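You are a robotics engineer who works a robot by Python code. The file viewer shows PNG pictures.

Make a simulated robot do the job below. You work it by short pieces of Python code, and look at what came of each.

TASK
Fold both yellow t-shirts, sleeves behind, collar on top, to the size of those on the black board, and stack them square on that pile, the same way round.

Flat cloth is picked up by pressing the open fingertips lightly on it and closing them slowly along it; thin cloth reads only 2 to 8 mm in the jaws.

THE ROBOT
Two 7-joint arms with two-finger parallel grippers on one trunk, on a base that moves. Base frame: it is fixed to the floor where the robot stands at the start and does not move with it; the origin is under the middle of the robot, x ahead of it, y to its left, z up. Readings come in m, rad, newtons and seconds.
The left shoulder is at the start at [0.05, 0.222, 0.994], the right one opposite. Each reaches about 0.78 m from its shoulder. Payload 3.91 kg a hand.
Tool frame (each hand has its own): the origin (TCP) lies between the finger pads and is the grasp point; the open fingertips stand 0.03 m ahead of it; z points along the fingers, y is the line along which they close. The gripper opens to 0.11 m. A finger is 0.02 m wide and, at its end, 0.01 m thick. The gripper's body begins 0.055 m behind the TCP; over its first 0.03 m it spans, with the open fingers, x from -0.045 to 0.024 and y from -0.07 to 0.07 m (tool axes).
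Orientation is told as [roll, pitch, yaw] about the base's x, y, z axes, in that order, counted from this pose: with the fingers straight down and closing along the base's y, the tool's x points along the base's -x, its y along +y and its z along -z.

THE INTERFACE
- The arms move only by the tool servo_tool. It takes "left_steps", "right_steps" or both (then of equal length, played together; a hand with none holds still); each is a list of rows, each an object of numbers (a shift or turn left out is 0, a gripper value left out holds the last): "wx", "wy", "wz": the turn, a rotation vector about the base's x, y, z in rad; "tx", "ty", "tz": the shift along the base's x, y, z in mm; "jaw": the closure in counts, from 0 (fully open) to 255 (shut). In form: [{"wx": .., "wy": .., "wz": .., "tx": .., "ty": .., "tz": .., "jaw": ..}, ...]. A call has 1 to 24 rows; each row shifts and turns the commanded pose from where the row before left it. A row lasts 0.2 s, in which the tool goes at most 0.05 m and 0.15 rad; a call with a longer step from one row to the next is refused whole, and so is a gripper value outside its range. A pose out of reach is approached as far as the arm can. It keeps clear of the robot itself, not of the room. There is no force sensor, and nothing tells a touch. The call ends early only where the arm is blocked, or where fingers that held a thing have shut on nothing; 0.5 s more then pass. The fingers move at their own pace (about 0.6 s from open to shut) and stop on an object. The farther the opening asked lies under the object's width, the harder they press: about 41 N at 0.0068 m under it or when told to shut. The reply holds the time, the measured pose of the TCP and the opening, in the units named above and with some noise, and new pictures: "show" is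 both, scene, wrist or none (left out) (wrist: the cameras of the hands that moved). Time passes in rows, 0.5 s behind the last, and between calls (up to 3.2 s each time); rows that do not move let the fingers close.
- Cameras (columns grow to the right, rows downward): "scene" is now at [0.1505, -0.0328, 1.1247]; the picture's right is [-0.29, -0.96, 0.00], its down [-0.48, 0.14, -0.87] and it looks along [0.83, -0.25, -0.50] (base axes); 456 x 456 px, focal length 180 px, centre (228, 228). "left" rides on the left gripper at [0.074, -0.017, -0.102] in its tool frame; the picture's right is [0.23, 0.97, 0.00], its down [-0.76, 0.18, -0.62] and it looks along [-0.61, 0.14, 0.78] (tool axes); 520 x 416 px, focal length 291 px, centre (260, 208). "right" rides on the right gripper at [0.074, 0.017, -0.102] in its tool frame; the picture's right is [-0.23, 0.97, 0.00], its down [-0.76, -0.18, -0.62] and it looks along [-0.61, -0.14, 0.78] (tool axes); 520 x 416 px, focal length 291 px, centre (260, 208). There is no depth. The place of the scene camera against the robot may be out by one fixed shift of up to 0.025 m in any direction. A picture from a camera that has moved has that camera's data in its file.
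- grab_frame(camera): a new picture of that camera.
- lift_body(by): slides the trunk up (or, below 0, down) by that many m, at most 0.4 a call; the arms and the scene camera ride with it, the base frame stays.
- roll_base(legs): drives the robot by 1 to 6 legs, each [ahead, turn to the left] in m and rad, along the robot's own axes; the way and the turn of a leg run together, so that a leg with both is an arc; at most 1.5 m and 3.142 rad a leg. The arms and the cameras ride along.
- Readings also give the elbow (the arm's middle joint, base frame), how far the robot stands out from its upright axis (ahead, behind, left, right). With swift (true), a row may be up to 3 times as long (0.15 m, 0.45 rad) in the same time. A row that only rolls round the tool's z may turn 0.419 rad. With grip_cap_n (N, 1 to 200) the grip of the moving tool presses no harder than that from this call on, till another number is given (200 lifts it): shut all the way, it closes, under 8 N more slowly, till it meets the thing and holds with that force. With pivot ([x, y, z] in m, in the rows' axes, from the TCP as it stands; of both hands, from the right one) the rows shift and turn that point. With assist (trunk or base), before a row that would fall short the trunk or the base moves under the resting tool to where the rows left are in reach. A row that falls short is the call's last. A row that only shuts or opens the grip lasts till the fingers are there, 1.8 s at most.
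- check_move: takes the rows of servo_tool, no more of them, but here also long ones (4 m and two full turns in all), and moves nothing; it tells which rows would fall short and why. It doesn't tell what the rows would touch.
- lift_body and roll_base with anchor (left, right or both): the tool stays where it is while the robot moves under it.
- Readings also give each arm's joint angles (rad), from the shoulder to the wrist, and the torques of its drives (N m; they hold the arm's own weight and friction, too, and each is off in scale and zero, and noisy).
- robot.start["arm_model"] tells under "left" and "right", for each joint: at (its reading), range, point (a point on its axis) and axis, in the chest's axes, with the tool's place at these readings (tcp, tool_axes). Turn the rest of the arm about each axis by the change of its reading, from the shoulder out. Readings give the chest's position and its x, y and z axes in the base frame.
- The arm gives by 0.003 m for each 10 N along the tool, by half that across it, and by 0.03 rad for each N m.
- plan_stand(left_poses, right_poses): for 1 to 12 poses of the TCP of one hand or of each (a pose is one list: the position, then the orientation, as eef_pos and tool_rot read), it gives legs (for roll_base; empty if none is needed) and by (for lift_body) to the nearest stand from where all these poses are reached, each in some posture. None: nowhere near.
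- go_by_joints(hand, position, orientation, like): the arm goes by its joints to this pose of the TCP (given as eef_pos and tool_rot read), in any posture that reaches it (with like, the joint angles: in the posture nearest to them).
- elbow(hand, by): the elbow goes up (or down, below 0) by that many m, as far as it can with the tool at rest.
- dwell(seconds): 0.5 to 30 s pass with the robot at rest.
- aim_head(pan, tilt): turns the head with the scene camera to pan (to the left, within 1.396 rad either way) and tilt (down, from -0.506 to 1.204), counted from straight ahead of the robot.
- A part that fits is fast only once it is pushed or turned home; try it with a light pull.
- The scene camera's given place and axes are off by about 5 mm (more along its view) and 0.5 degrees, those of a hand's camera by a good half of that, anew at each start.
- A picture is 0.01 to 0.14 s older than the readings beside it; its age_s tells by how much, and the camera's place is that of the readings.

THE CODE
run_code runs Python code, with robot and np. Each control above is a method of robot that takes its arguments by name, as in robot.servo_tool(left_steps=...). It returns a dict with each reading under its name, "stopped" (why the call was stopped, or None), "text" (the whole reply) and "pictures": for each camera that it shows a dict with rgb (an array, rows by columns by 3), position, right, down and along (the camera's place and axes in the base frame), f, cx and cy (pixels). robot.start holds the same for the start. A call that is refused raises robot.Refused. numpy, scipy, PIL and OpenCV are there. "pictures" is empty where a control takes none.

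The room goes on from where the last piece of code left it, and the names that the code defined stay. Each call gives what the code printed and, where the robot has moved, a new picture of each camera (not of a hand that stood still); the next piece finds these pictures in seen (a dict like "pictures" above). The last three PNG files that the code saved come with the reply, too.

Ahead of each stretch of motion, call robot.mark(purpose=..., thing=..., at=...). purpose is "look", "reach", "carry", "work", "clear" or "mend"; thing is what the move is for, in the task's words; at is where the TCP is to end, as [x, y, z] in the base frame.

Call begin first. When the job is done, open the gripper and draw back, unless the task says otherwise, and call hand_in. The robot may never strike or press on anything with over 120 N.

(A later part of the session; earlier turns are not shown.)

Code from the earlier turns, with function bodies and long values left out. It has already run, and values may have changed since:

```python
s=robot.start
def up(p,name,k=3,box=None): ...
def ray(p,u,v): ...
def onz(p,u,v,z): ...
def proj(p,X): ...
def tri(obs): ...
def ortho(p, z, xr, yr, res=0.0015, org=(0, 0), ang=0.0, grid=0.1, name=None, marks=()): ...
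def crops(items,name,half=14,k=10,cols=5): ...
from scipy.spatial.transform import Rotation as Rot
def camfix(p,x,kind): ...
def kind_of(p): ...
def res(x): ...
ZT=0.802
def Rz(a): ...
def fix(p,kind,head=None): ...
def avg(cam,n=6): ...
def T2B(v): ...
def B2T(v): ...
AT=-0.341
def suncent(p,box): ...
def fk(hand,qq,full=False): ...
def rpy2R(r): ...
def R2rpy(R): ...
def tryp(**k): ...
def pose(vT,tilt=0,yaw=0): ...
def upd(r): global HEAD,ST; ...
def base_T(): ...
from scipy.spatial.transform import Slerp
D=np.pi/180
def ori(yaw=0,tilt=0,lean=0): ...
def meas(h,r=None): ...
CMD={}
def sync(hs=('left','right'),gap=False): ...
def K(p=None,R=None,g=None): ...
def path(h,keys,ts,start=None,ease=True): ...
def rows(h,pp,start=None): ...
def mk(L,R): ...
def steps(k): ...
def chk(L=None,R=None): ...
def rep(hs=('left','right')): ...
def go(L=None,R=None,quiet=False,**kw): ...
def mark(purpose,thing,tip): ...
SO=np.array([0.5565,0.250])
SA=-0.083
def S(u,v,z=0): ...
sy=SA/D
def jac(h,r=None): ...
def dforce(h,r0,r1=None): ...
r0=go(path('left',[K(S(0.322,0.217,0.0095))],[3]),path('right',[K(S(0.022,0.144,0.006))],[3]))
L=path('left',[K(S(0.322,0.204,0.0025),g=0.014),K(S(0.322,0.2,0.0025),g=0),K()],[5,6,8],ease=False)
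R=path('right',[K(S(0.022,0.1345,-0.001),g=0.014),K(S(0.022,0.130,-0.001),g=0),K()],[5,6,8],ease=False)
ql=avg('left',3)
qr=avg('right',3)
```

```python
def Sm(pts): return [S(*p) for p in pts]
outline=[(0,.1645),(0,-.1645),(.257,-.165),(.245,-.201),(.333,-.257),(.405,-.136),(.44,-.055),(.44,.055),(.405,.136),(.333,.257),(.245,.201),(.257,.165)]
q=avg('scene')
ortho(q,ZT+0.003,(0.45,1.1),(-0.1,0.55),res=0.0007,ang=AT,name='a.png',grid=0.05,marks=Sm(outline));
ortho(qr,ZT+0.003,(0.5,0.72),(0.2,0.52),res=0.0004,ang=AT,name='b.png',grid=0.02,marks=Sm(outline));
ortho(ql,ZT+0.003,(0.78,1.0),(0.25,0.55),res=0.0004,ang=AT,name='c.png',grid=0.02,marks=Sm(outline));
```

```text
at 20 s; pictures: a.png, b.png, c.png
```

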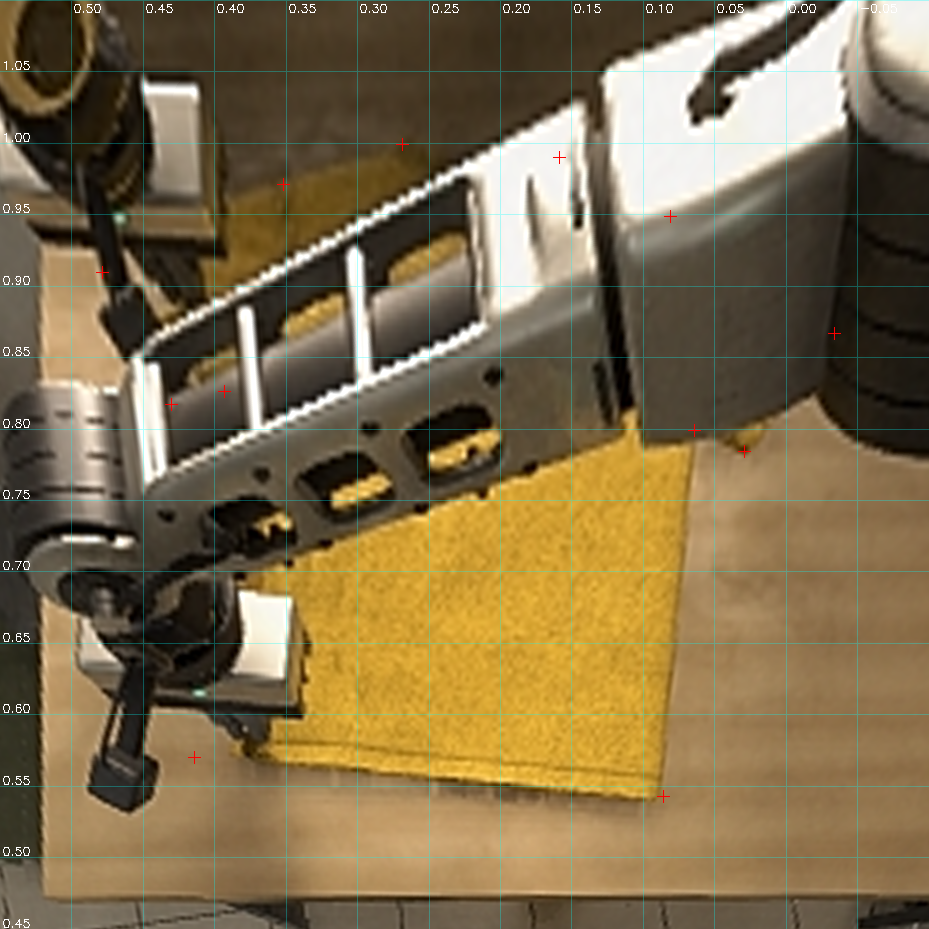

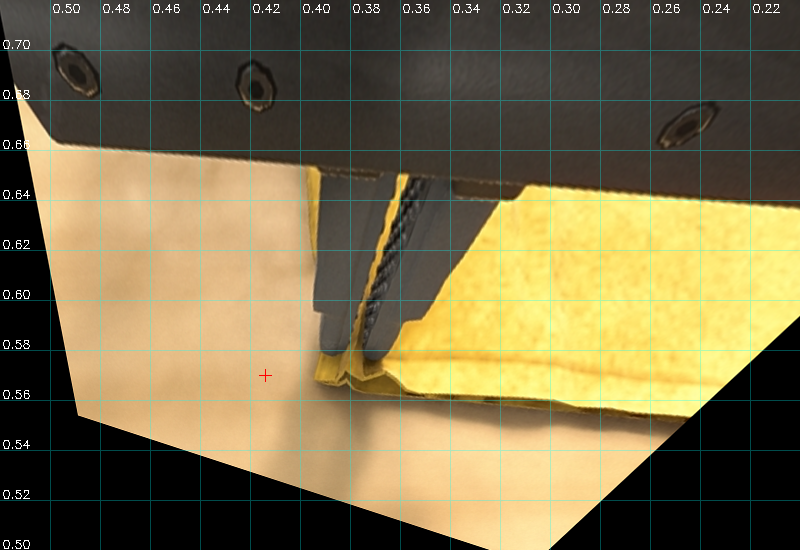

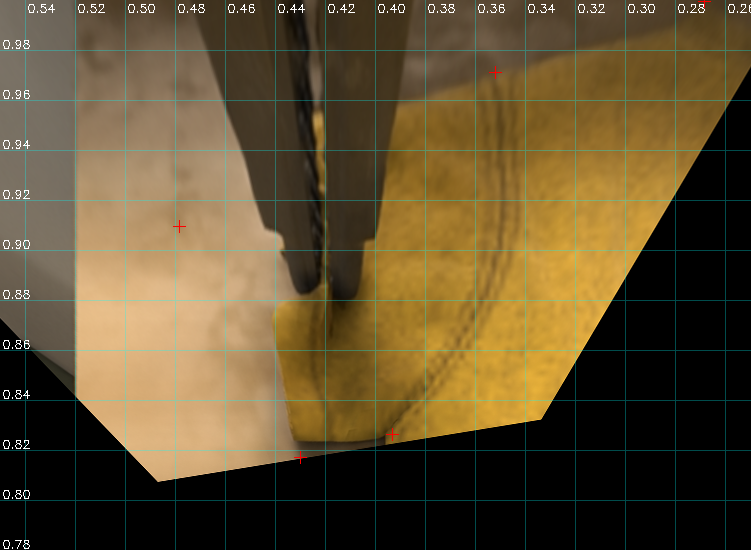

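```python
def arc(h,u0,u1,v0,v1,z0,z1,H,R1,n,Rmid=None):
    a=CMD[h];out=[]
    sl=Slerp([0,1],Rot.from_matrix([a[1],R1]))
    for i in range(1,n+1):
        t=i/n;t=0.5*t+0.5*(3*t*t-2*t**3);th=np.pi*t;c=(1-np.cos(th))/2
        out.append((S(u0+(u1-u0)*c,v0+(v1-v0)*c,z0+(z1-z0)*c+H*np.sin(th)),sl(t).as_matrix(),a[2]))
    return out
L=arc('left',0.322,0.324,0.2,-0.012,0.004,0.022,0.085,ori(sy,27),14)
R=arc('right',0.022,0.02,0.130,0.066,0.001,0.019,0.024,ori(sy,0,35),14)
chk(L,R)
mark('work','fold the left side of the t-shirt',L[-1][0])
r=go(L,R)
ql=avg('left',3);qr=avg('right',3)
```

```text
{'left_steps': (np.float64(29.8), np.float64(0.011), 14), 'right_steps': (np.float64(10.8), np.float64(0.054), 14)}
every row is in reach
["left joints allow a turn about the tool's z of: [4.189, -2.618]", "right joints allow a turn about the tool's z of: [4.712, -2.793]"]
t 23.2 chest [0.3454, 0.1205, 1.2272]
left tip [0.8789 0.2106 0.8241] err mm [ 0.5 -0.6  0.1] rot err 0.005 gap 0.0036 q [1.408, -0.042, -2.147, 0.949, 1.255, -0.792, 1.248] tq [16.75, -0.74, 5.58, -0.67, -0.27, 0.18, -0.08] elbow [0.629 0.415 1.169]
right tip [0.582  0.3142 0.8205] err mm [ 0.1  0.1 -0.5] rot err 0.003 gap 0.0048 q [1.183, 0.328, -1.981, 1.881, -2.335, 0.627, -1.211] tq [6.83, -1.67, 3.31, 3.16, -0.05, -1.03, 0.16] elbow [ 0.593 -0.077  1.111]
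at 23 s; pictures: scene, right, left
```

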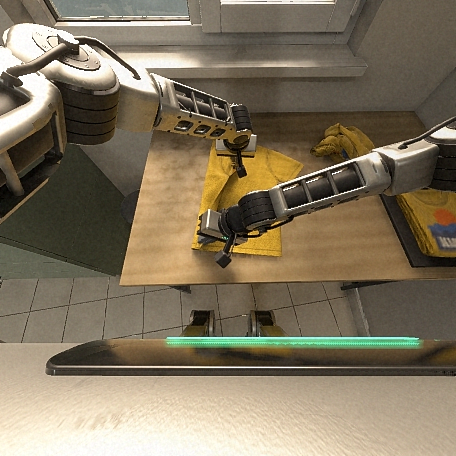

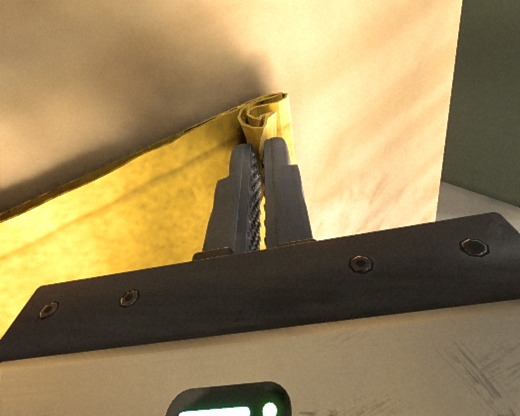

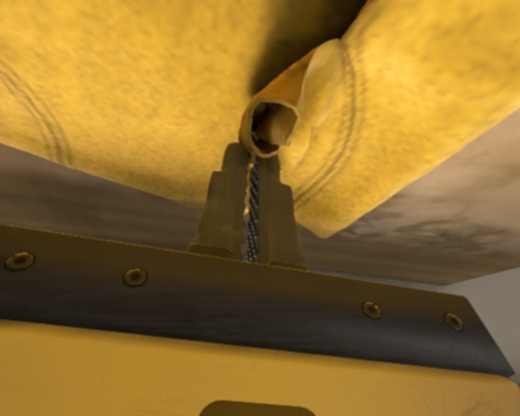

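```python
q=avg('scene')
fl=[(u,v) for u in (0,0.1,0.2,0.3,0.42) for v in (0.09,-0.09)]
ortho(q,ZT+0.006,(0.45,1.1),(-0.1,0.55),res=0.0007,ang=AT,name='a.png',grid=0.05,marks=Sm(outline+fl));
up(qr,'b.png',5,(160,50,360,230))
ortho(ql,ZT+0.008,(0.75,1.05),(0.05,0.45),res=0.0004,ang=AT,name='c.png',grid=0.02,marks=Sm(outline+fl));
```

```text
at 23 s; pictures: a.png, b.png, c.png
```

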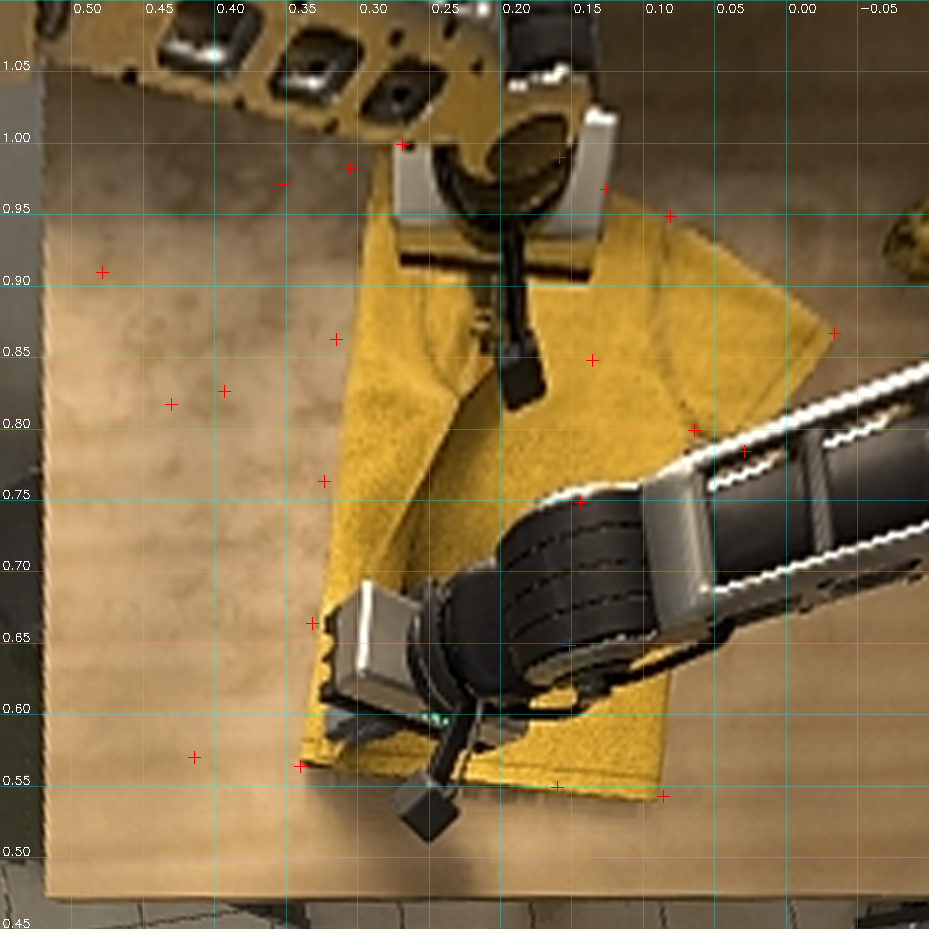

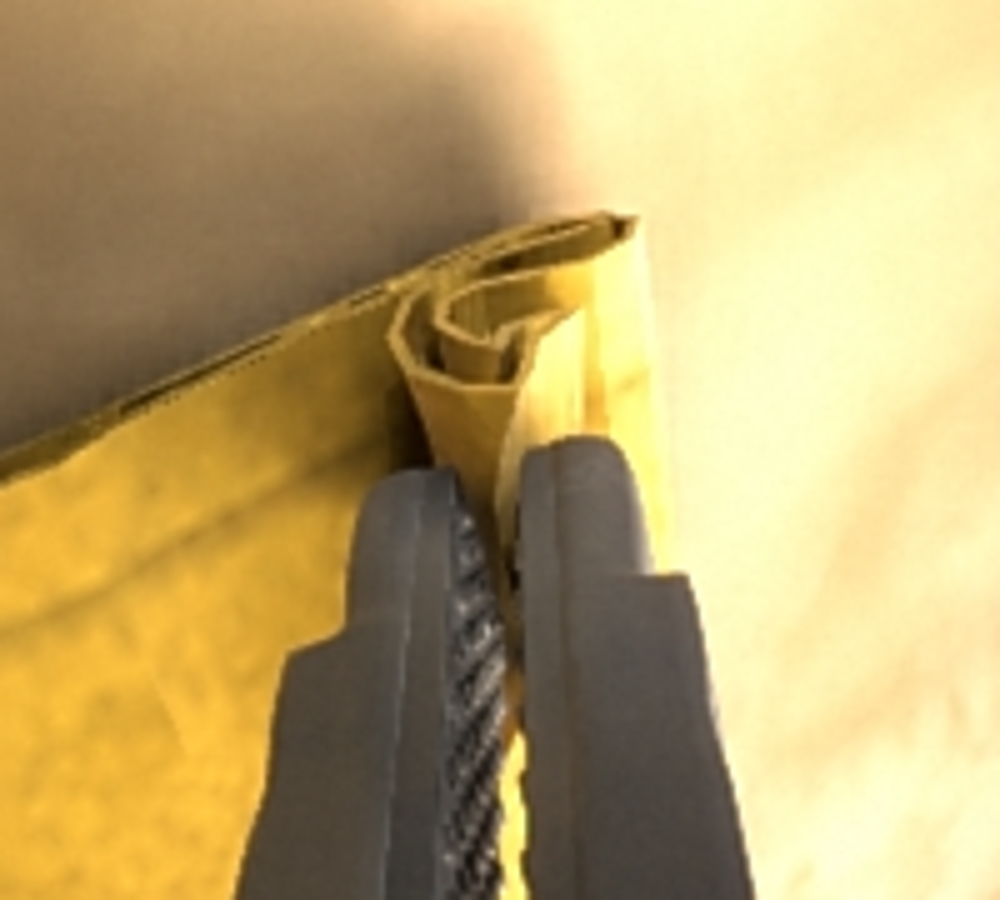

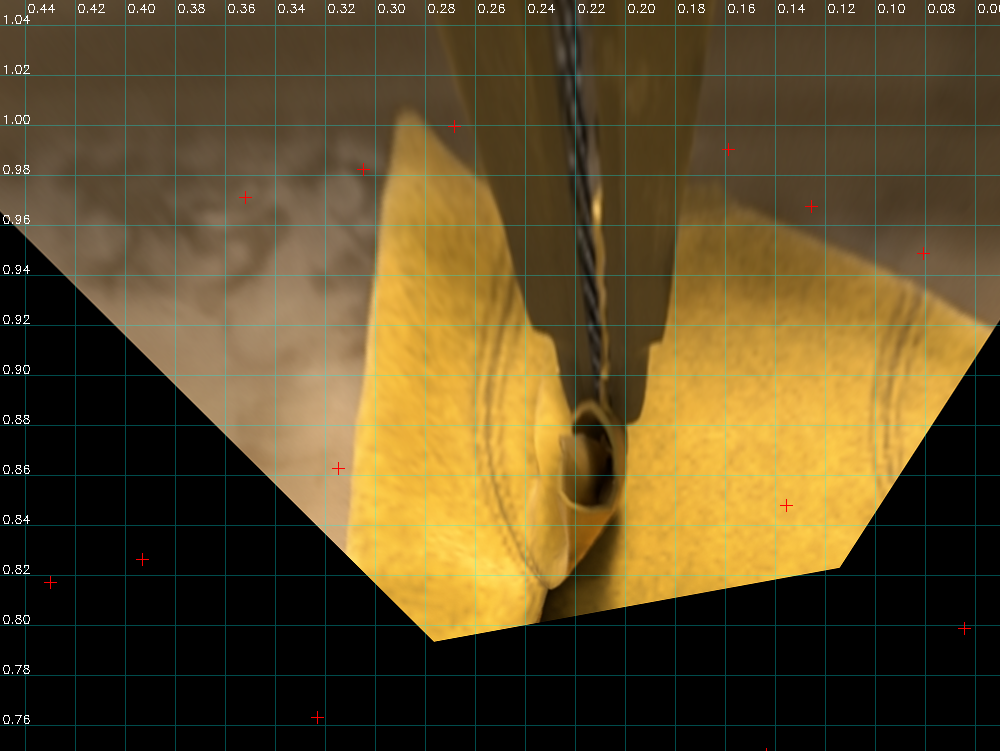

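```python
mark('work','fold the left side of the t-shirt',S(0.324,0.0,0.016))
L=path('left',[K(S(0.324,0.002,0.017)),K(g=0.022),K(),K(S(0.324,-0.035,0.02)),K(S(0.32,-0.06,0.07),ori(sy,25),0.035)],[2,3,4,7,10])
R=path('right',[K(S(0.02,0.072,0.016)),K(g=0.02),K(),K(S(0.02,0.03,0.019)),K(S(0.02,0.0,0.07),ori(sy,0,20),0.035)],[2,3,4,7,10])
chk(L,R)
go(L[:2],R[:2],quiet=True)
mark('clear','left flap of the t-shirt',L[-1][0])
r=go(L[2:],R[2:])
q=avg('scene')
ortho(q,ZT+0.006,(0.45,1.1),(-0.1,0.55),res=0.0007,ang=AT,name='a.png',grid=0.05,marks=Sm(outline+fl));
```

```text
{'left_steps': (np.float64(24.2), np.float64(0.016), 10), 'right_steps': (np.float64(25.5), np.float64(0.117), 10)}
every row is in reach
["left joints allow a turn about the tool's z of: [4.189, -2.618]", "right joints allow a turn about the tool's z of: [4.538, -2.793]"]
["left joints allow a turn about the tool's z of: [4.189, -1.92]", "right joints allow a turn about the tool's z of: [5.236, -2.618]"]
t 26.6 chest [0.3455, 0.1206, 1.2286]
left tip [0.8705 0.1628 0.8719] err mm [ 0.1 -0.9 -0.1] rot err 0.002 gap 0.0347 q [1.471, -0.14, -2.07, 0.908, 1.356, -0.922, 1.192] tq [16.39, -0.64, 5.34, -1.29, -0.21, 0.21, -0.14] elbow [0.628 0.386 1.19 ]
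right tip [0.5766 0.2482 0.8726] err mm [ 0.2 -0.2  0.6] rot err 0.003 gap 0.0347 q [1.443, 0.379, -2.005, 2.093, -2.059, 0.897, -1.211] tq [7.21, -0.56, 3.51, 2.4, -0.04, -0.54, 0.13] elbow [ 0.609 -0.093  1.184]
at 27 s; pictures: scene, right, left, a.png
```

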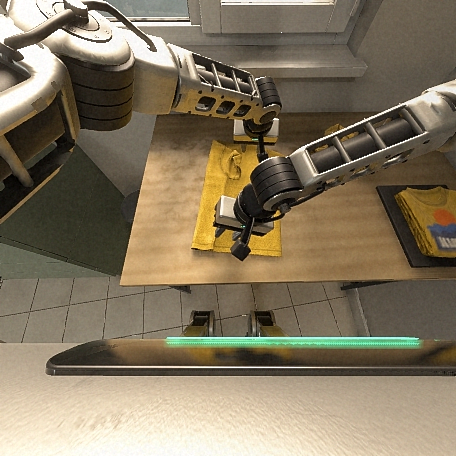

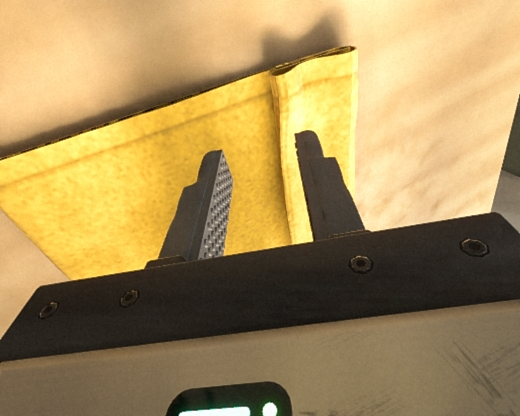

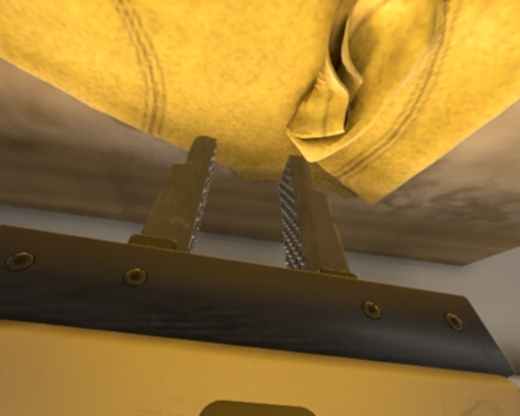

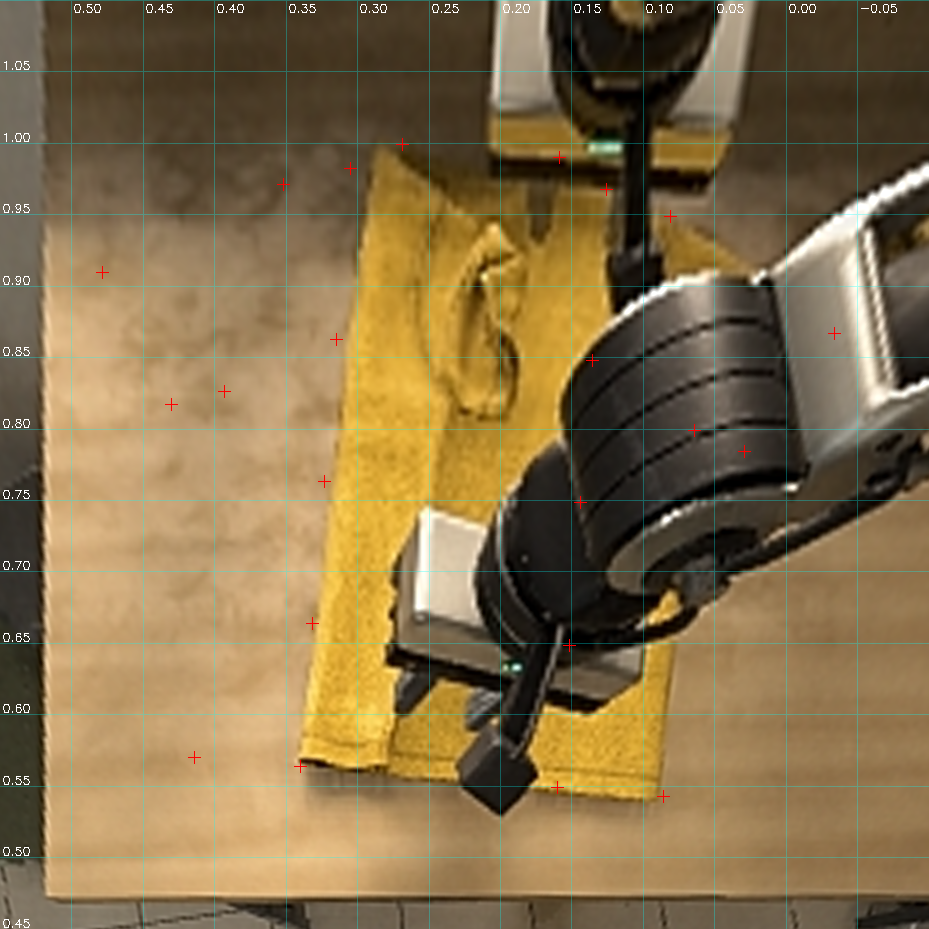

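```python
ql=avg('left',3);qr=avg('right',3)
up(ql,'a.png',4,(220,0,460,230))
ortho(ql,ZT+0.012,(0.8,1.05),(0.05,0.35),res=0.0004,ang=AT,name='b.png',grid=0.02,marks=Sm(outline+fl));
ortho(qr,ZT+0.005,(0.52,0.75),(0.05,0.4),res=0.0004,ang=AT,name='c.png',grid=0.02,marks=Sm(outline+fl));
```

```text
at 27 s; pictures: a.png, b.png, c.png
```

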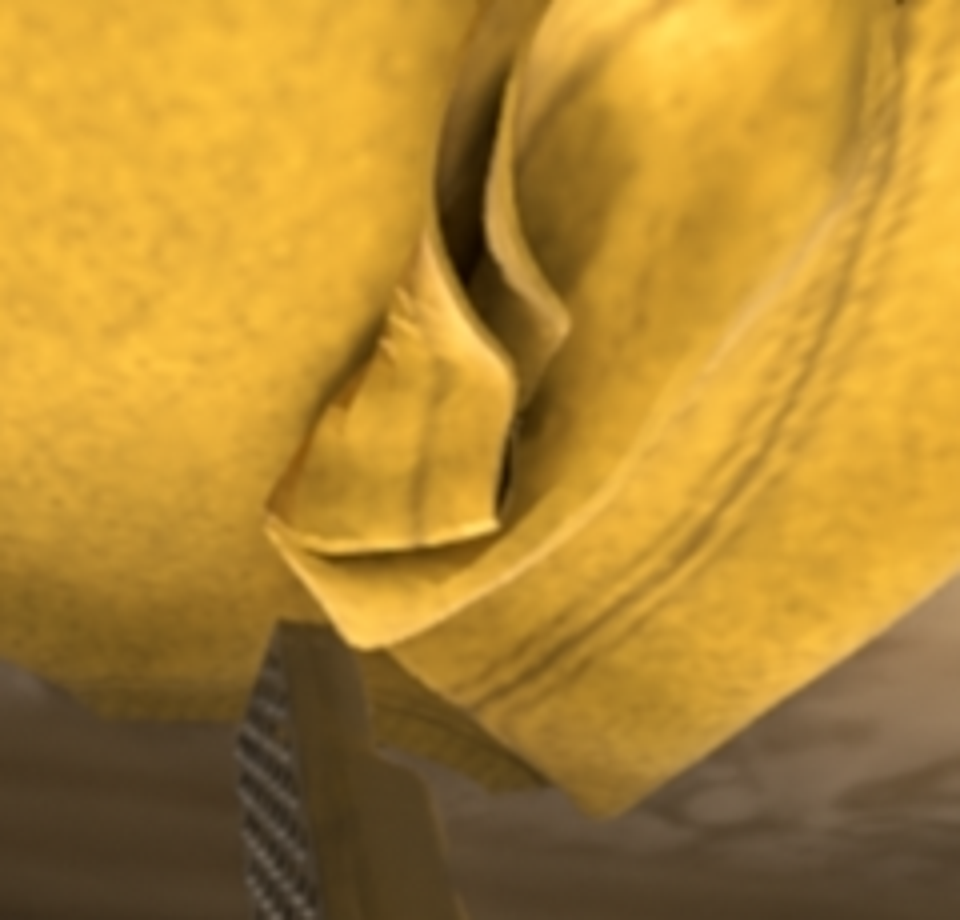

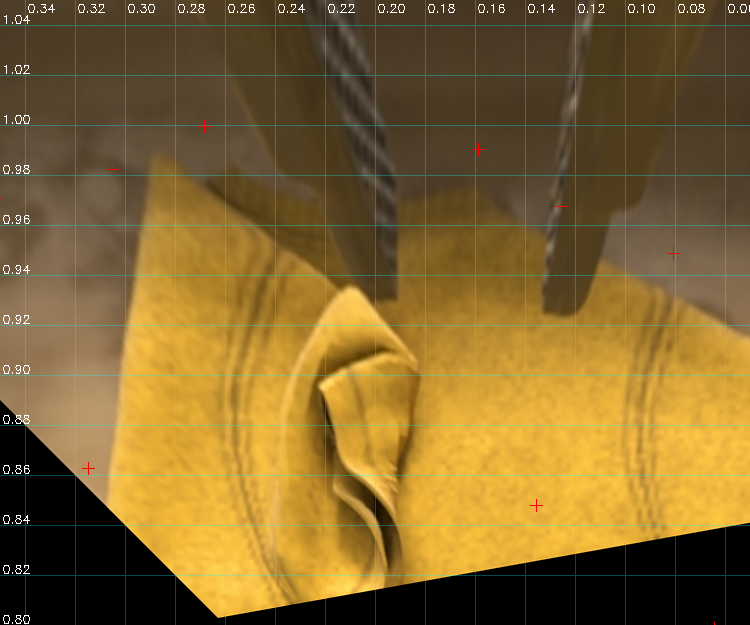

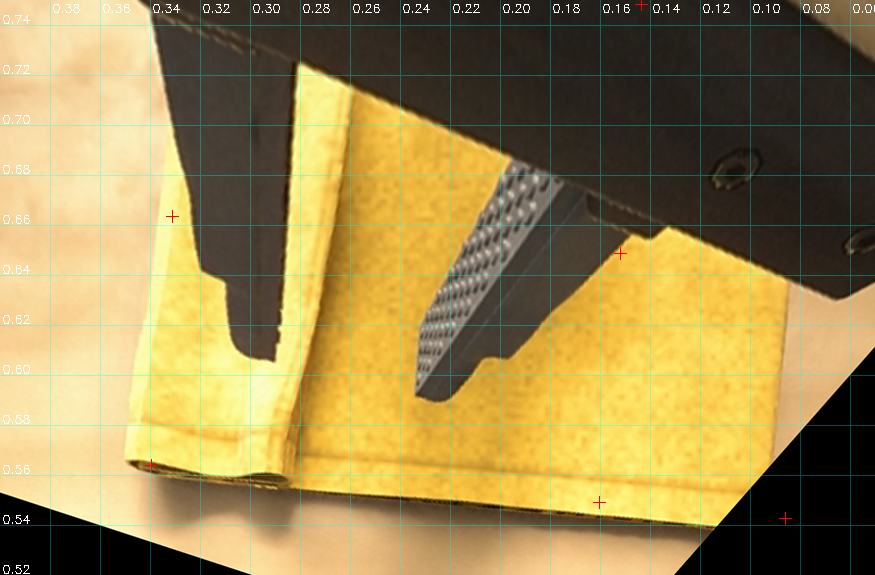

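```python
L=path('left',[K(S(0.327,0.02,0.045),g=0.012),K(S(0.327,0.032,0.0085))],[4,7])
L+=path('left',[K(S(0.325,-0.014,0.0085),g=0.104)],[8],start=L[-1],ease=False)
L+=path('left',[K(S(0.30,-0.02,0.07),ori(sy,20),0.104)],[4],start=L[-1])
R=path('right',[K(S(0.06,-0.2,0.13),ori(sy,5),0.035),K(S(0.19,-0.29,0.14),ori(sy,15),0.035)],[10,19])
chk(L,R)
mark('work','smooth the folded sleeve',L[14][0])
r=go(L,R)
q=avg('scene');ql=avg('left',3);qr=avg('right',3)
ortho(q,ZT+0.006,(0.45,1.1),(-0.1,0.55),res=0.0007,ang=AT,name='a.png',grid=0.05,marks=Sm(outline+fl));
ortho(ql,ZT+0.008,(0.75,1.05),(0.0,0.35),res=0.0004,ang=AT,name='b.png',grid=0.02,marks=Sm(outline+fl));
ortho(qr,ZT+0.003,(0.65,1.05),(-0.15,0.35),res=0.0005,ang=AT,name='c.png',grid=0.02,marks=Sm(outline+fl));
```

```text
{'left_steps': (np.float64(25.6), np.float64(0.027), 19), 'right_steps': (np.float64(24.5), np.float64(0.043), 19)}
every row is in reach
["left joints allow a turn about the tool's z of: [4.189, -1.92]", "right joints allow a turn about the tool's z of: [5.061, -0.873]"]
t 30.9 chest [0.3454, 0.1206, 1.2272]
left tip [0.8539 0.2054 0.8722] err mm [0.1 0.2 0.2] rot err 0.005 gap 0.1036 q [1.524, 0.012, -2.066, 1.096, 1.405, -0.939, 1.178] tq [16.25, -0.38, 6.08, -0.93, -0.16, 0.11, -0.17] elbow [0.636 0.43  1.203]
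right tip [ 0.7219 -0.0549  0.9418] err mm [ 0.1 -0.1 -0.2] rot err 0.002 gap 0.0347 q [1.847, 1.058, -2.164, 2.014, -1.848, 1.063, -2.049] tq [6.83, -2.9, 3.7, -0.06, -0.21, -0.27, 0.09] elbow [ 0.484 -0.248  1.26 ]
at 31 s; pictures: scene, right, left, a.png, b.png, c.png
```

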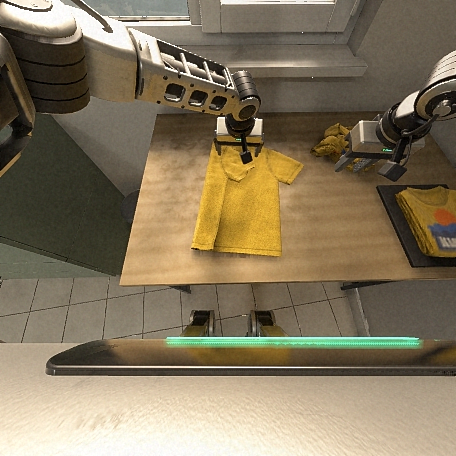

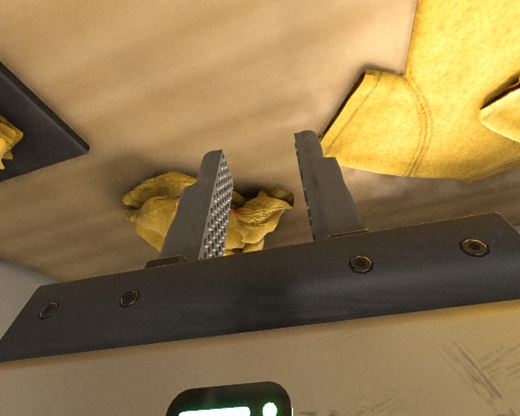

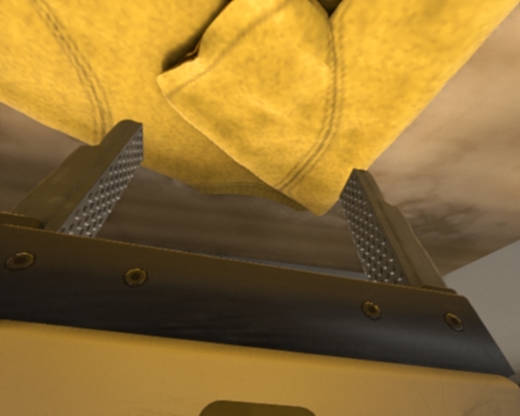

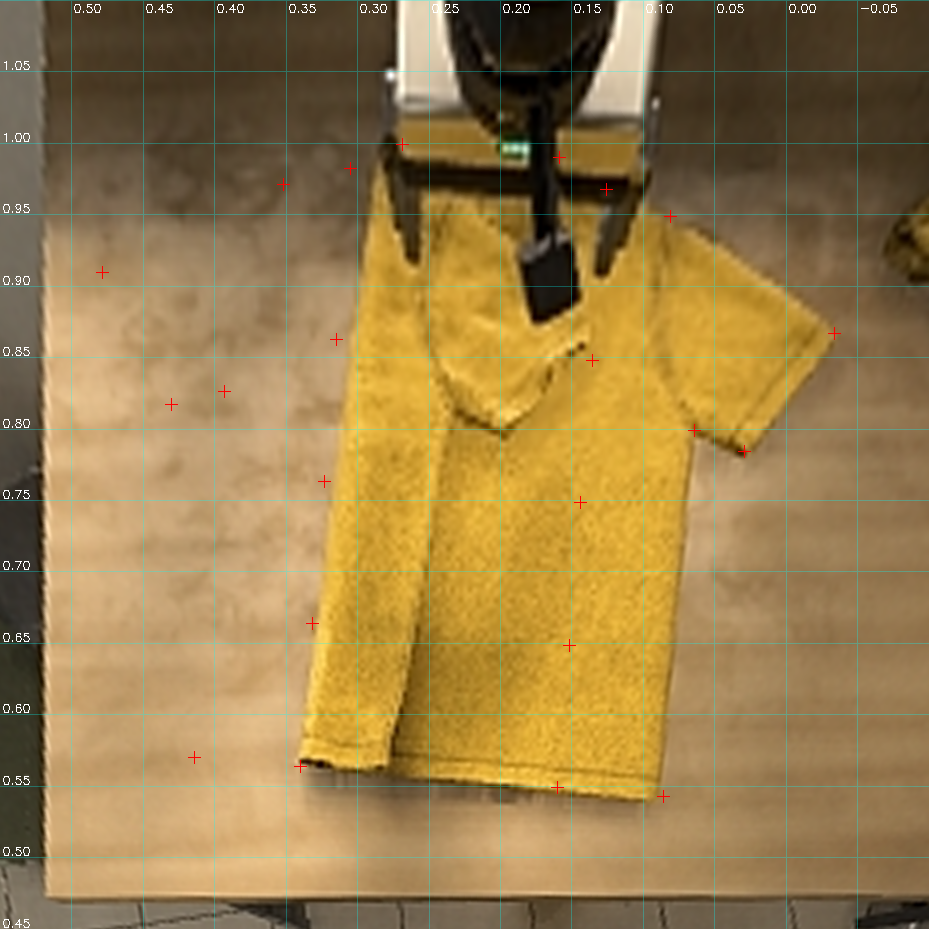

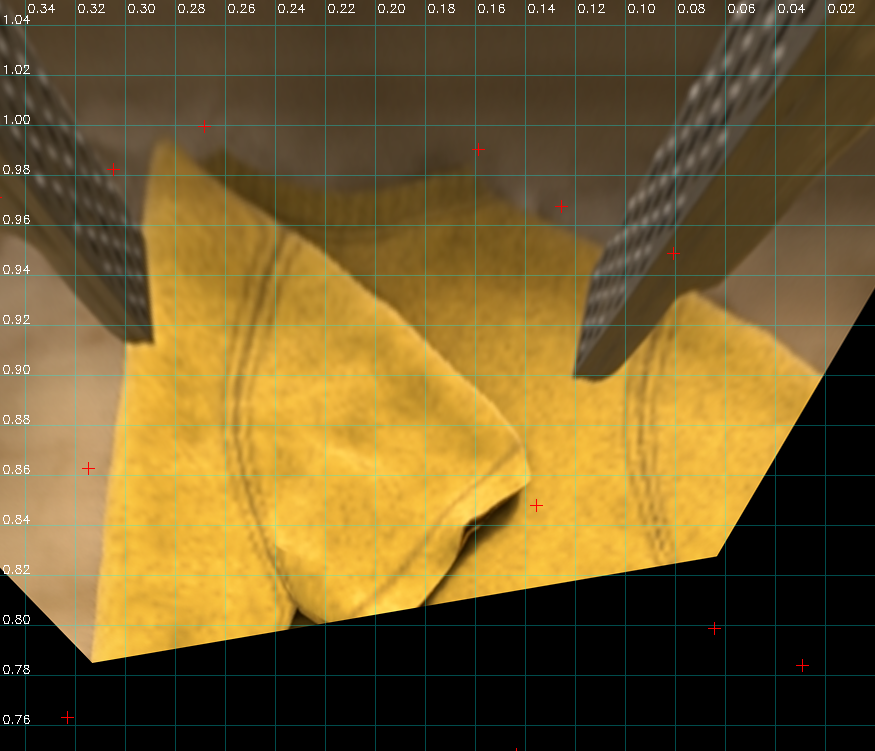

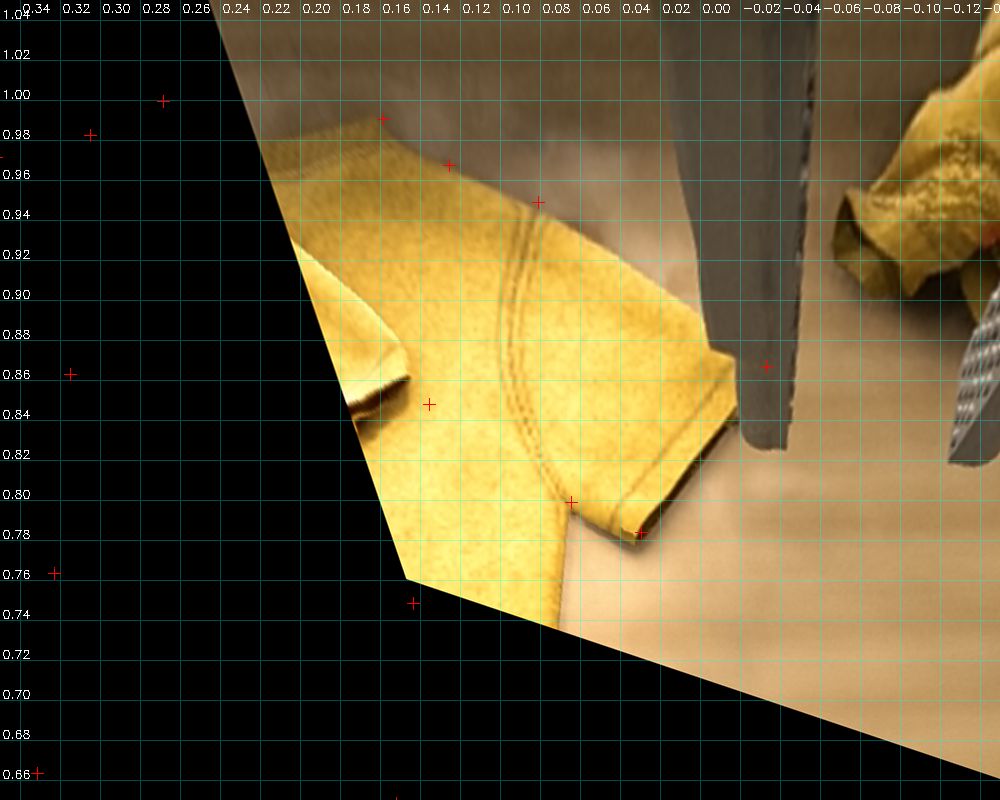

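```python
def go(L=None,R=None,quiet=False,**kw):
    k=mk(L,R);r=upd(robot.servo_tool(**k,**kw))
    if L: CMD['left']=L[-1]
    if R: CMD['right']=R[-1]
    if r['stopped']: print('STOPPED',r['text'])
    else:
        ex=[l for l in r['text'].split('\n') if l.split(':')[0] not in s and 'joints allow' not in l]
        if ex: print(ex)
    if not quiet: print('t',r['time_s'],'chest',r['chest position']);rep([h for h,x in (('left',L),('right',R)) if x])
    return r
sy2=sy-1.5
L=path('left',[K(S(0.08,-0.09,0.075),ori(sy2,4),0.05),K(S(0.021,-0.133,0.02),ori(sy2,0),0.033),K(S(0.021,-0.133,-0.001))],[8,13,16])
R=path('right',[K(S(0.29,-0.23,0.08),ori(sy2,19),0.036),K(S(0.32,-0.217,0.023),ori(sy2,20),0.036),K(S(0.32,-0.217,0.0025))],[8,13,16])
Lk=[L[5],L[10],L[-1],(S(0.024,-0.09,0.04),ori(sy,0,-15),0),(S(0.024,-0.01,0.015),ori(sy,0,-35),0)]
Rk=[R[5],R[10],R[-1],(S(0.322,-0.1,0.1),ori(sy,25,-5),0),(S(0.322,0.06,0.015),ori(sy,28,-12),0)]
chk(Lk,Rk);chk(L,R)
mark('reach','right sleeve and hem corner of the t-shirt',R[-1][0])
r=go(L,R)
```

```text
{'left_steps': (np.float64(174.3), np.float64(0.349), 5), 'right_steps': (np.float64(184.5), np.float64(0.133), 5)}
right hand would fall short: row 5 (row 5: joint 2 at its end (1 is at the shoulder); short by 0.021 m and 0.017 rad; the last pose is in reach with the trunk moved by -0.3 m; with assist the robot looks for a place from which the rows are in reach)
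{'left_steps': (np.float64(33.6), np.float64(0.042), 16), 'right_steps': (np.float64(19.5), np.float64(0.011), 16)}
every row is in reach
t 34.6 chest [0.3451, 0.1208, 1.2288]
left tip [0.567  0.1162 0.8024] err mm [0.6 0.4 1.4] rot err 0.004 gap 0.0336 q [1.349, -0.209, -2.084, 1.508, 1.358, -1.107, 1.735] tq [10.72, -1.71, 5.41, 1.54, 0.11, 0.07, -0.1] elbow [0.616 0.366 1.156]
right tip [0.8575 0.0072 0.8053] err mm [0.  0.  0.8] rot err 0.004 gap 0.0347 q [1.424, 0.494, -2.119, 1.23, -1.869, 0.745, -2.049] tq [9.84, -0.65, 2.5, -0.18, -0.02, -0.24, 0.13] elbow [ 0.594 -0.125  1.179]
at 35 s; pictures: scene, right, left
```

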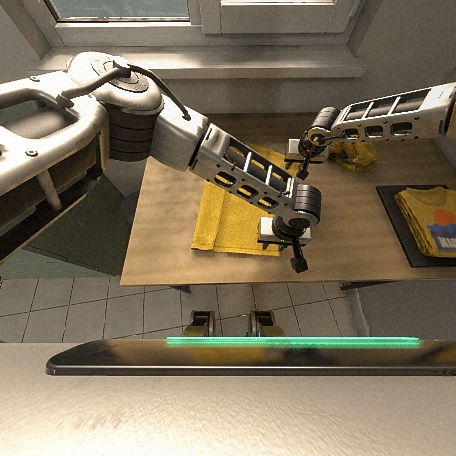

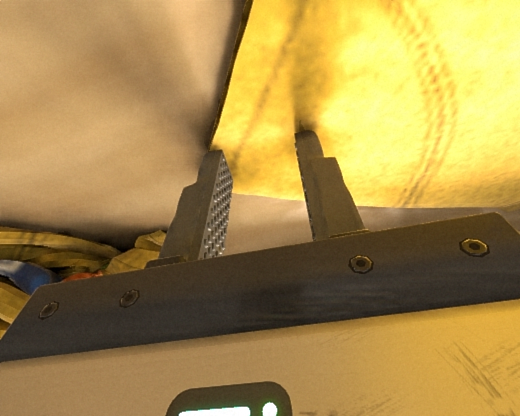

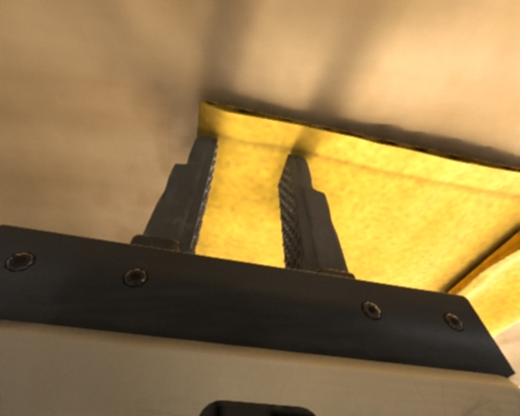

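```python
def pinch(h,dirn,n=5,gend=0.005,frac=1.0):
    "close along the cloth; the tip moves along dirn (unit, T frame) so that the finger on that side stays still"
    p,R_,g=CMD[h];dirn=np.array(dirn,float)
    gs=list(np.linspace(g,0.014,n+1)[1:])+[0,0,0]
    eff=[max(x,gend) for x in gs]
    out=[(p+dirn*frac*(g-eff[0])/2*0.7,R_,g)]
    for i,x in enumerate(gs):
        e=0.3*eff[i]+0.7*eff[min(i+1,len(gs)-1)]
        out.append((p+dirn*frac*(g-e)/2,R_,x))
    return out
dv=Rz(sy2*D)@[0,1,0]
L=pinch('left',dv,4);R=pinch('right',dv,4)
r=go(L,R)
q=avg('scene');ql=avg('left',3);qr=avg('right',3)
ortho(q,ZT+0.006,(0.45,1.1),(-0.1,0.55),res=0.0007,ang=AT,name='a.png',grid=0.05,marks=Sm(outline+fl));
def toS(p): return np.r_[Rz(-SA)[:2,:2]@(np.array(p[:2])-SO),p[2]-ZT]
print(toS(CMD['left'][0]),toS(CMD['right'][0]))
```

```text
t 36.2 chest [0.345, 0.1207, 1.2287]
left tip [0.5681 0.1284 0.8025] err mm [ 0.2 -1.2  1.5] rot err 0.005 gap 0.005 q [1.36, -0.168, -2.089, 1.557, 1.34, -1.094, 1.742] tq [10.74, -0.14, 4.86, 1.08, 0.08, -0.33, -0.14] elbow [0.62  0.378 1.158]
right tip [0.8587 0.0223 0.8053] err mm [-0.3 -0.3  0.8] rot err 0.004 gap 0.0036 q [1.419, 0.463, -2.112, 1.222, -1.88, 0.756, -2.019] tq [9.95, -1.13, 2.54, 0.18, 0.04, -0.32, 0.07] elbow [ 0.598 -0.117  1.177]
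[ 0.0214 -0.119  -0.001 ] [ 0.3204 -0.2015  0.0025]
at 36 s; pictures: scene, right, left, a.png
```

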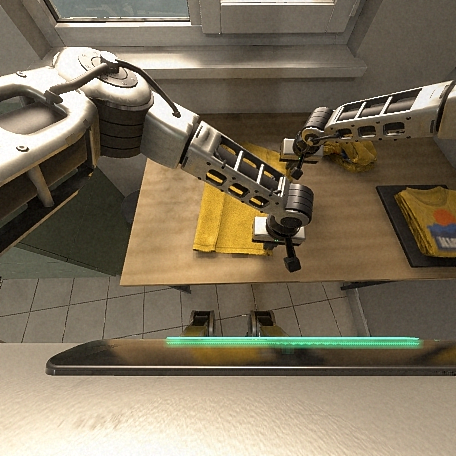

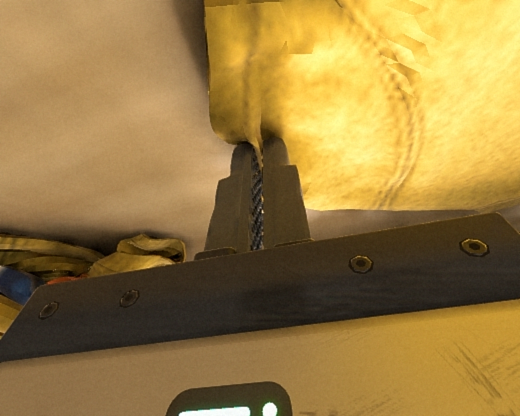

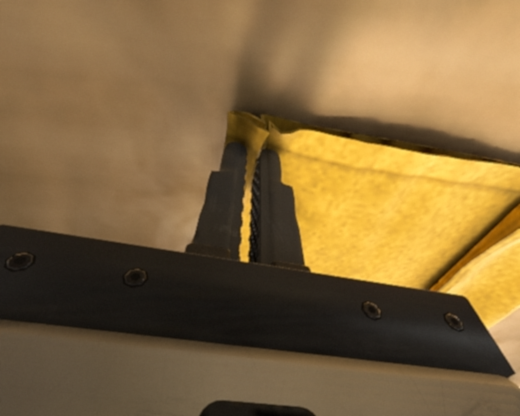

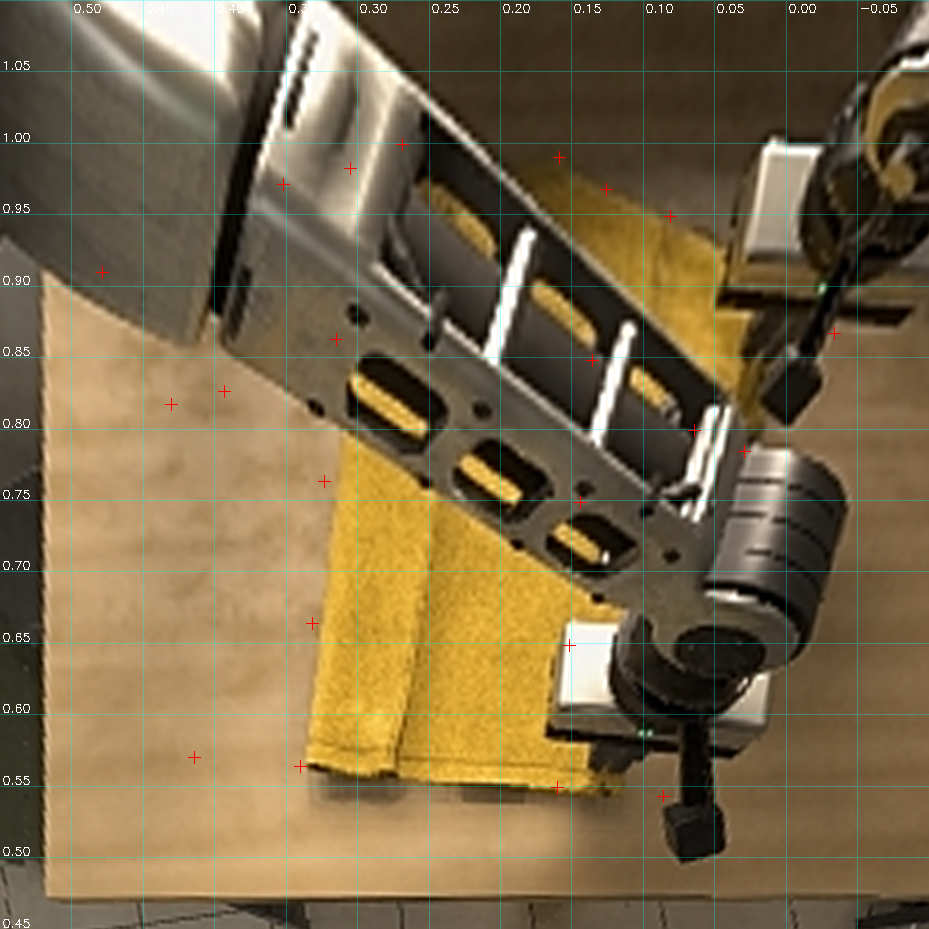

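```python
L=arc('left',0.0214,0.02,-0.119,-0.060,0.001,0.017,0.023,ori(sy2,0,-35),14)
R=arc('right',0.3204,0.322,-0.2015,-0.008,0.004,0.020,0.083,ori(sy2,27,0),14)
chk(L,R)
mark('work','fold the right side of the t-shirt',R[-1][0])
r=go(L,R)
q=avg('scene');ql=avg('left',3);qr=avg('right',3)
ortho(q,ZT+0.006,(0.45,1.1),(-0.1,0.55),res=0.0007,ang=AT,name='a.png',grid=0.05,marks=Sm(fl));
ortho(qr,ZT+0.008,(0.75,1.05),(0.05,0.35),res=0.0004,ang=AT,name='b.png',grid=0.02,marks=Sm(fl));
```

```text
{'left_steps': (np.float64(10.1), np.float64(0.054), 14), 'right_steps': (np.float64(27.2), np.float64(0.011), 14)}
every row is in reach
t 39.6 chest [0.3454, 0.1206, 1.2284]
left tip [0.5718 0.1889 0.8189] err mm [ 0.4  0.4 -0.1] rot err 0.007 gap 0.0048 q [1.306, 0.457, -2.126, 1.946, 0.997, -0.468, 1.637] tq [10.64, -0.17, 6.15, 3.17, 0.01, 0.65, -0.12] elbow [0.604 0.561 1.146]
right tip [0.8766 0.2153 0.8223] err mm [-0.1 -0.   0.3] rot err 0.004 gap 0.0034 q [1.361, -0.038, -2.065, 0.934, -1.986, 0.902, -1.751] tq [11.19, -1.53, 1.96, -0.42, -0.34, -0.33, 0.13] elbow [0.62  0.029 1.158]
at 40 s; pictures: scene, right, left, a.png, b.png
```

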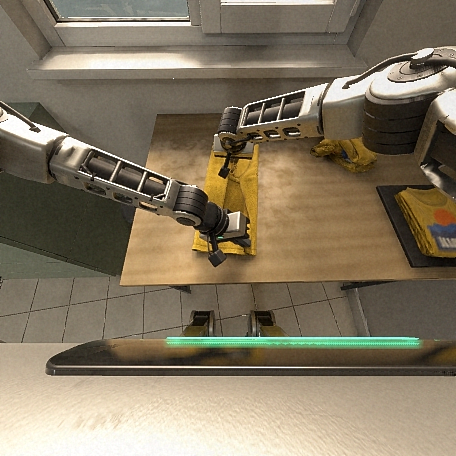

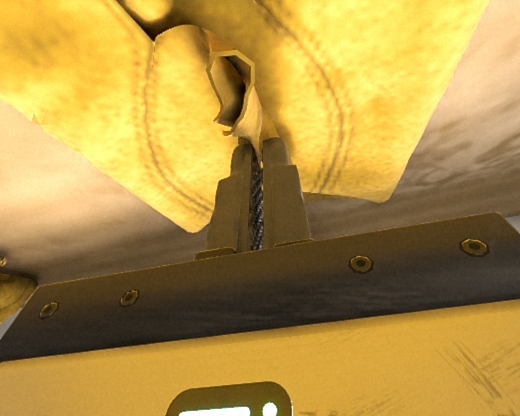

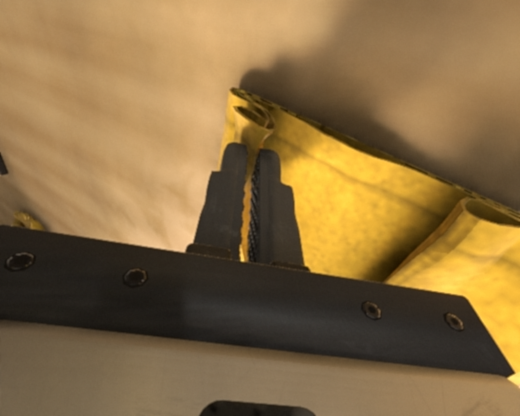

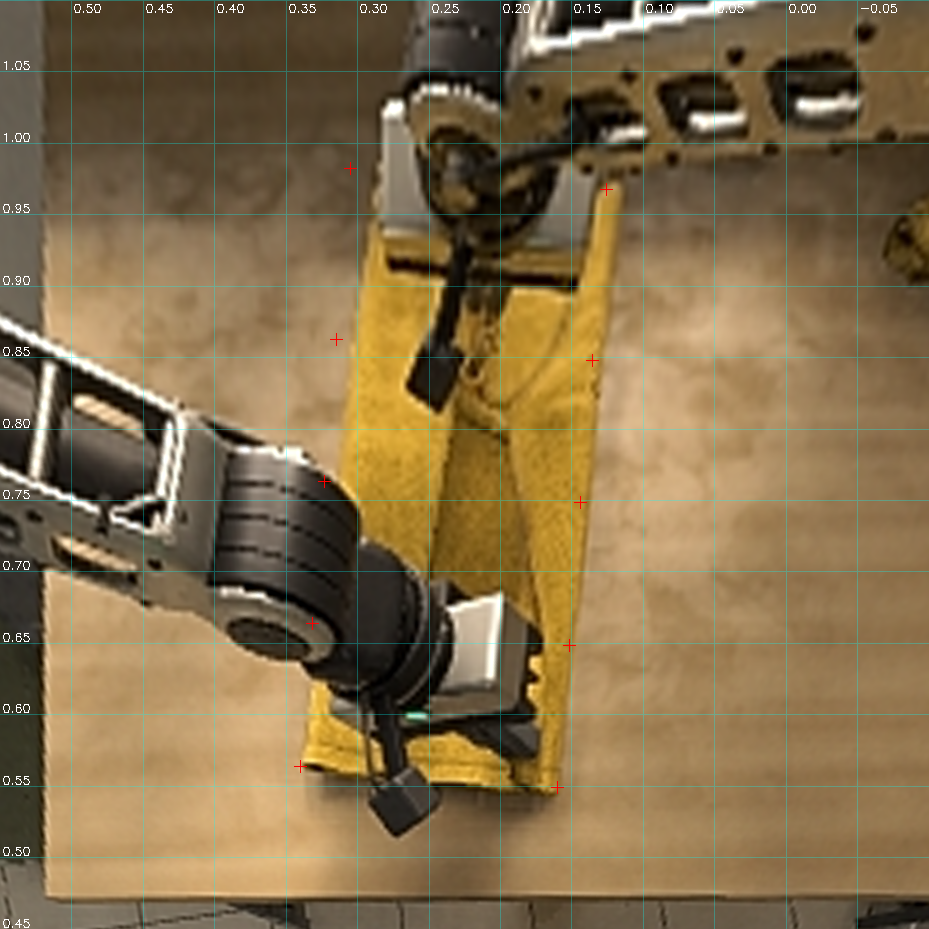

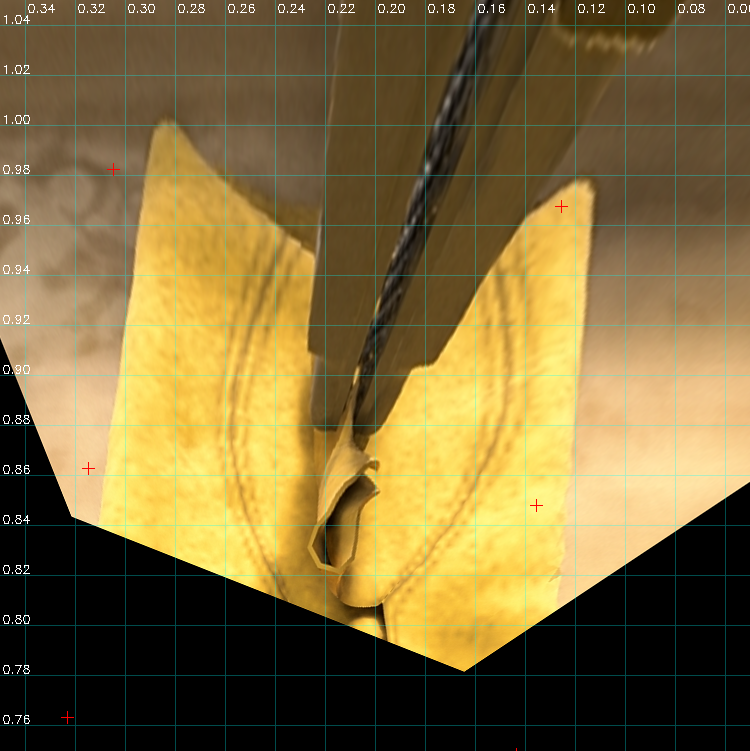

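```python
R=path('right',[K(S(0.322,-0.008,0.017),g=0.022),K(S(0.322,-0.008,0.0135)),K(),K(S(0.322,0.052,0.014),ori(sy2,29,2)),K(S(0.30,0.04,0.07),ori(sy2,27,4),0.035)],[1,2,3,9,13])
L=path('left',[K(S(0.02,-0.060,0.016),g=0.02),K(),K(),K(S(0.02,-0.016,0.018)),K(S(0.03,0.09,0.10),ori(sy2,0,-15),0.035)],[1,2,3,7,13])
chk(L,R)
mark('clear','right flap of the t-shirt',R[-1][0])
r=go(L,R)
q=avg('scene');ql=avg('left',3);qr=avg('right',3)
ortho(q,ZT+0.006,(0.45,1.1),(-0.1,0.55),res=0.0007,ang=AT,name='a.png',grid=0.05,marks=Sm(fl));
ortho(qr,ZT+0.008,(0.75,1.05),(0.05,0.35),res=0.0004,ang=AT,name='b.png',grid=0.02,marks=Sm(fl));
```

```text
{'left_steps': (np.float64(27.2), np.float64(0.08), 13), 'right_steps': (np.float64(20.7), np.float64(0.015), 13)}
every row is in reach
t 43.0 chest [0.3454, 0.1205, 1.2291]
left tip [0.5943 0.3373 0.9022] err mm [0.4 0.1 0.2] rot err 0.002 gap 0.0358 q [1.7, 0.798, -2.178, 2.243, 1.368, -0.86, 1.353] tq [10.18, -0.76, 5.93, 1.69, 0.08, 0.31, -0.11] elbow [0.563 0.648 1.246]
right tip [0.8591 0.2652 0.8727] err mm [0.4 0.2 0.7] rot err 0.004 gap 0.0353 q [1.457, -0.059, -2.011, 1.072, -1.976, 0.97, -1.637] tq [10.08, -2.07, 2.81, -0.82, -0.23, -0.23, 0.04] elbow [0.625 0.036 1.187]
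at 43 s; pictures: scene, right, left, a.png, b.png
```

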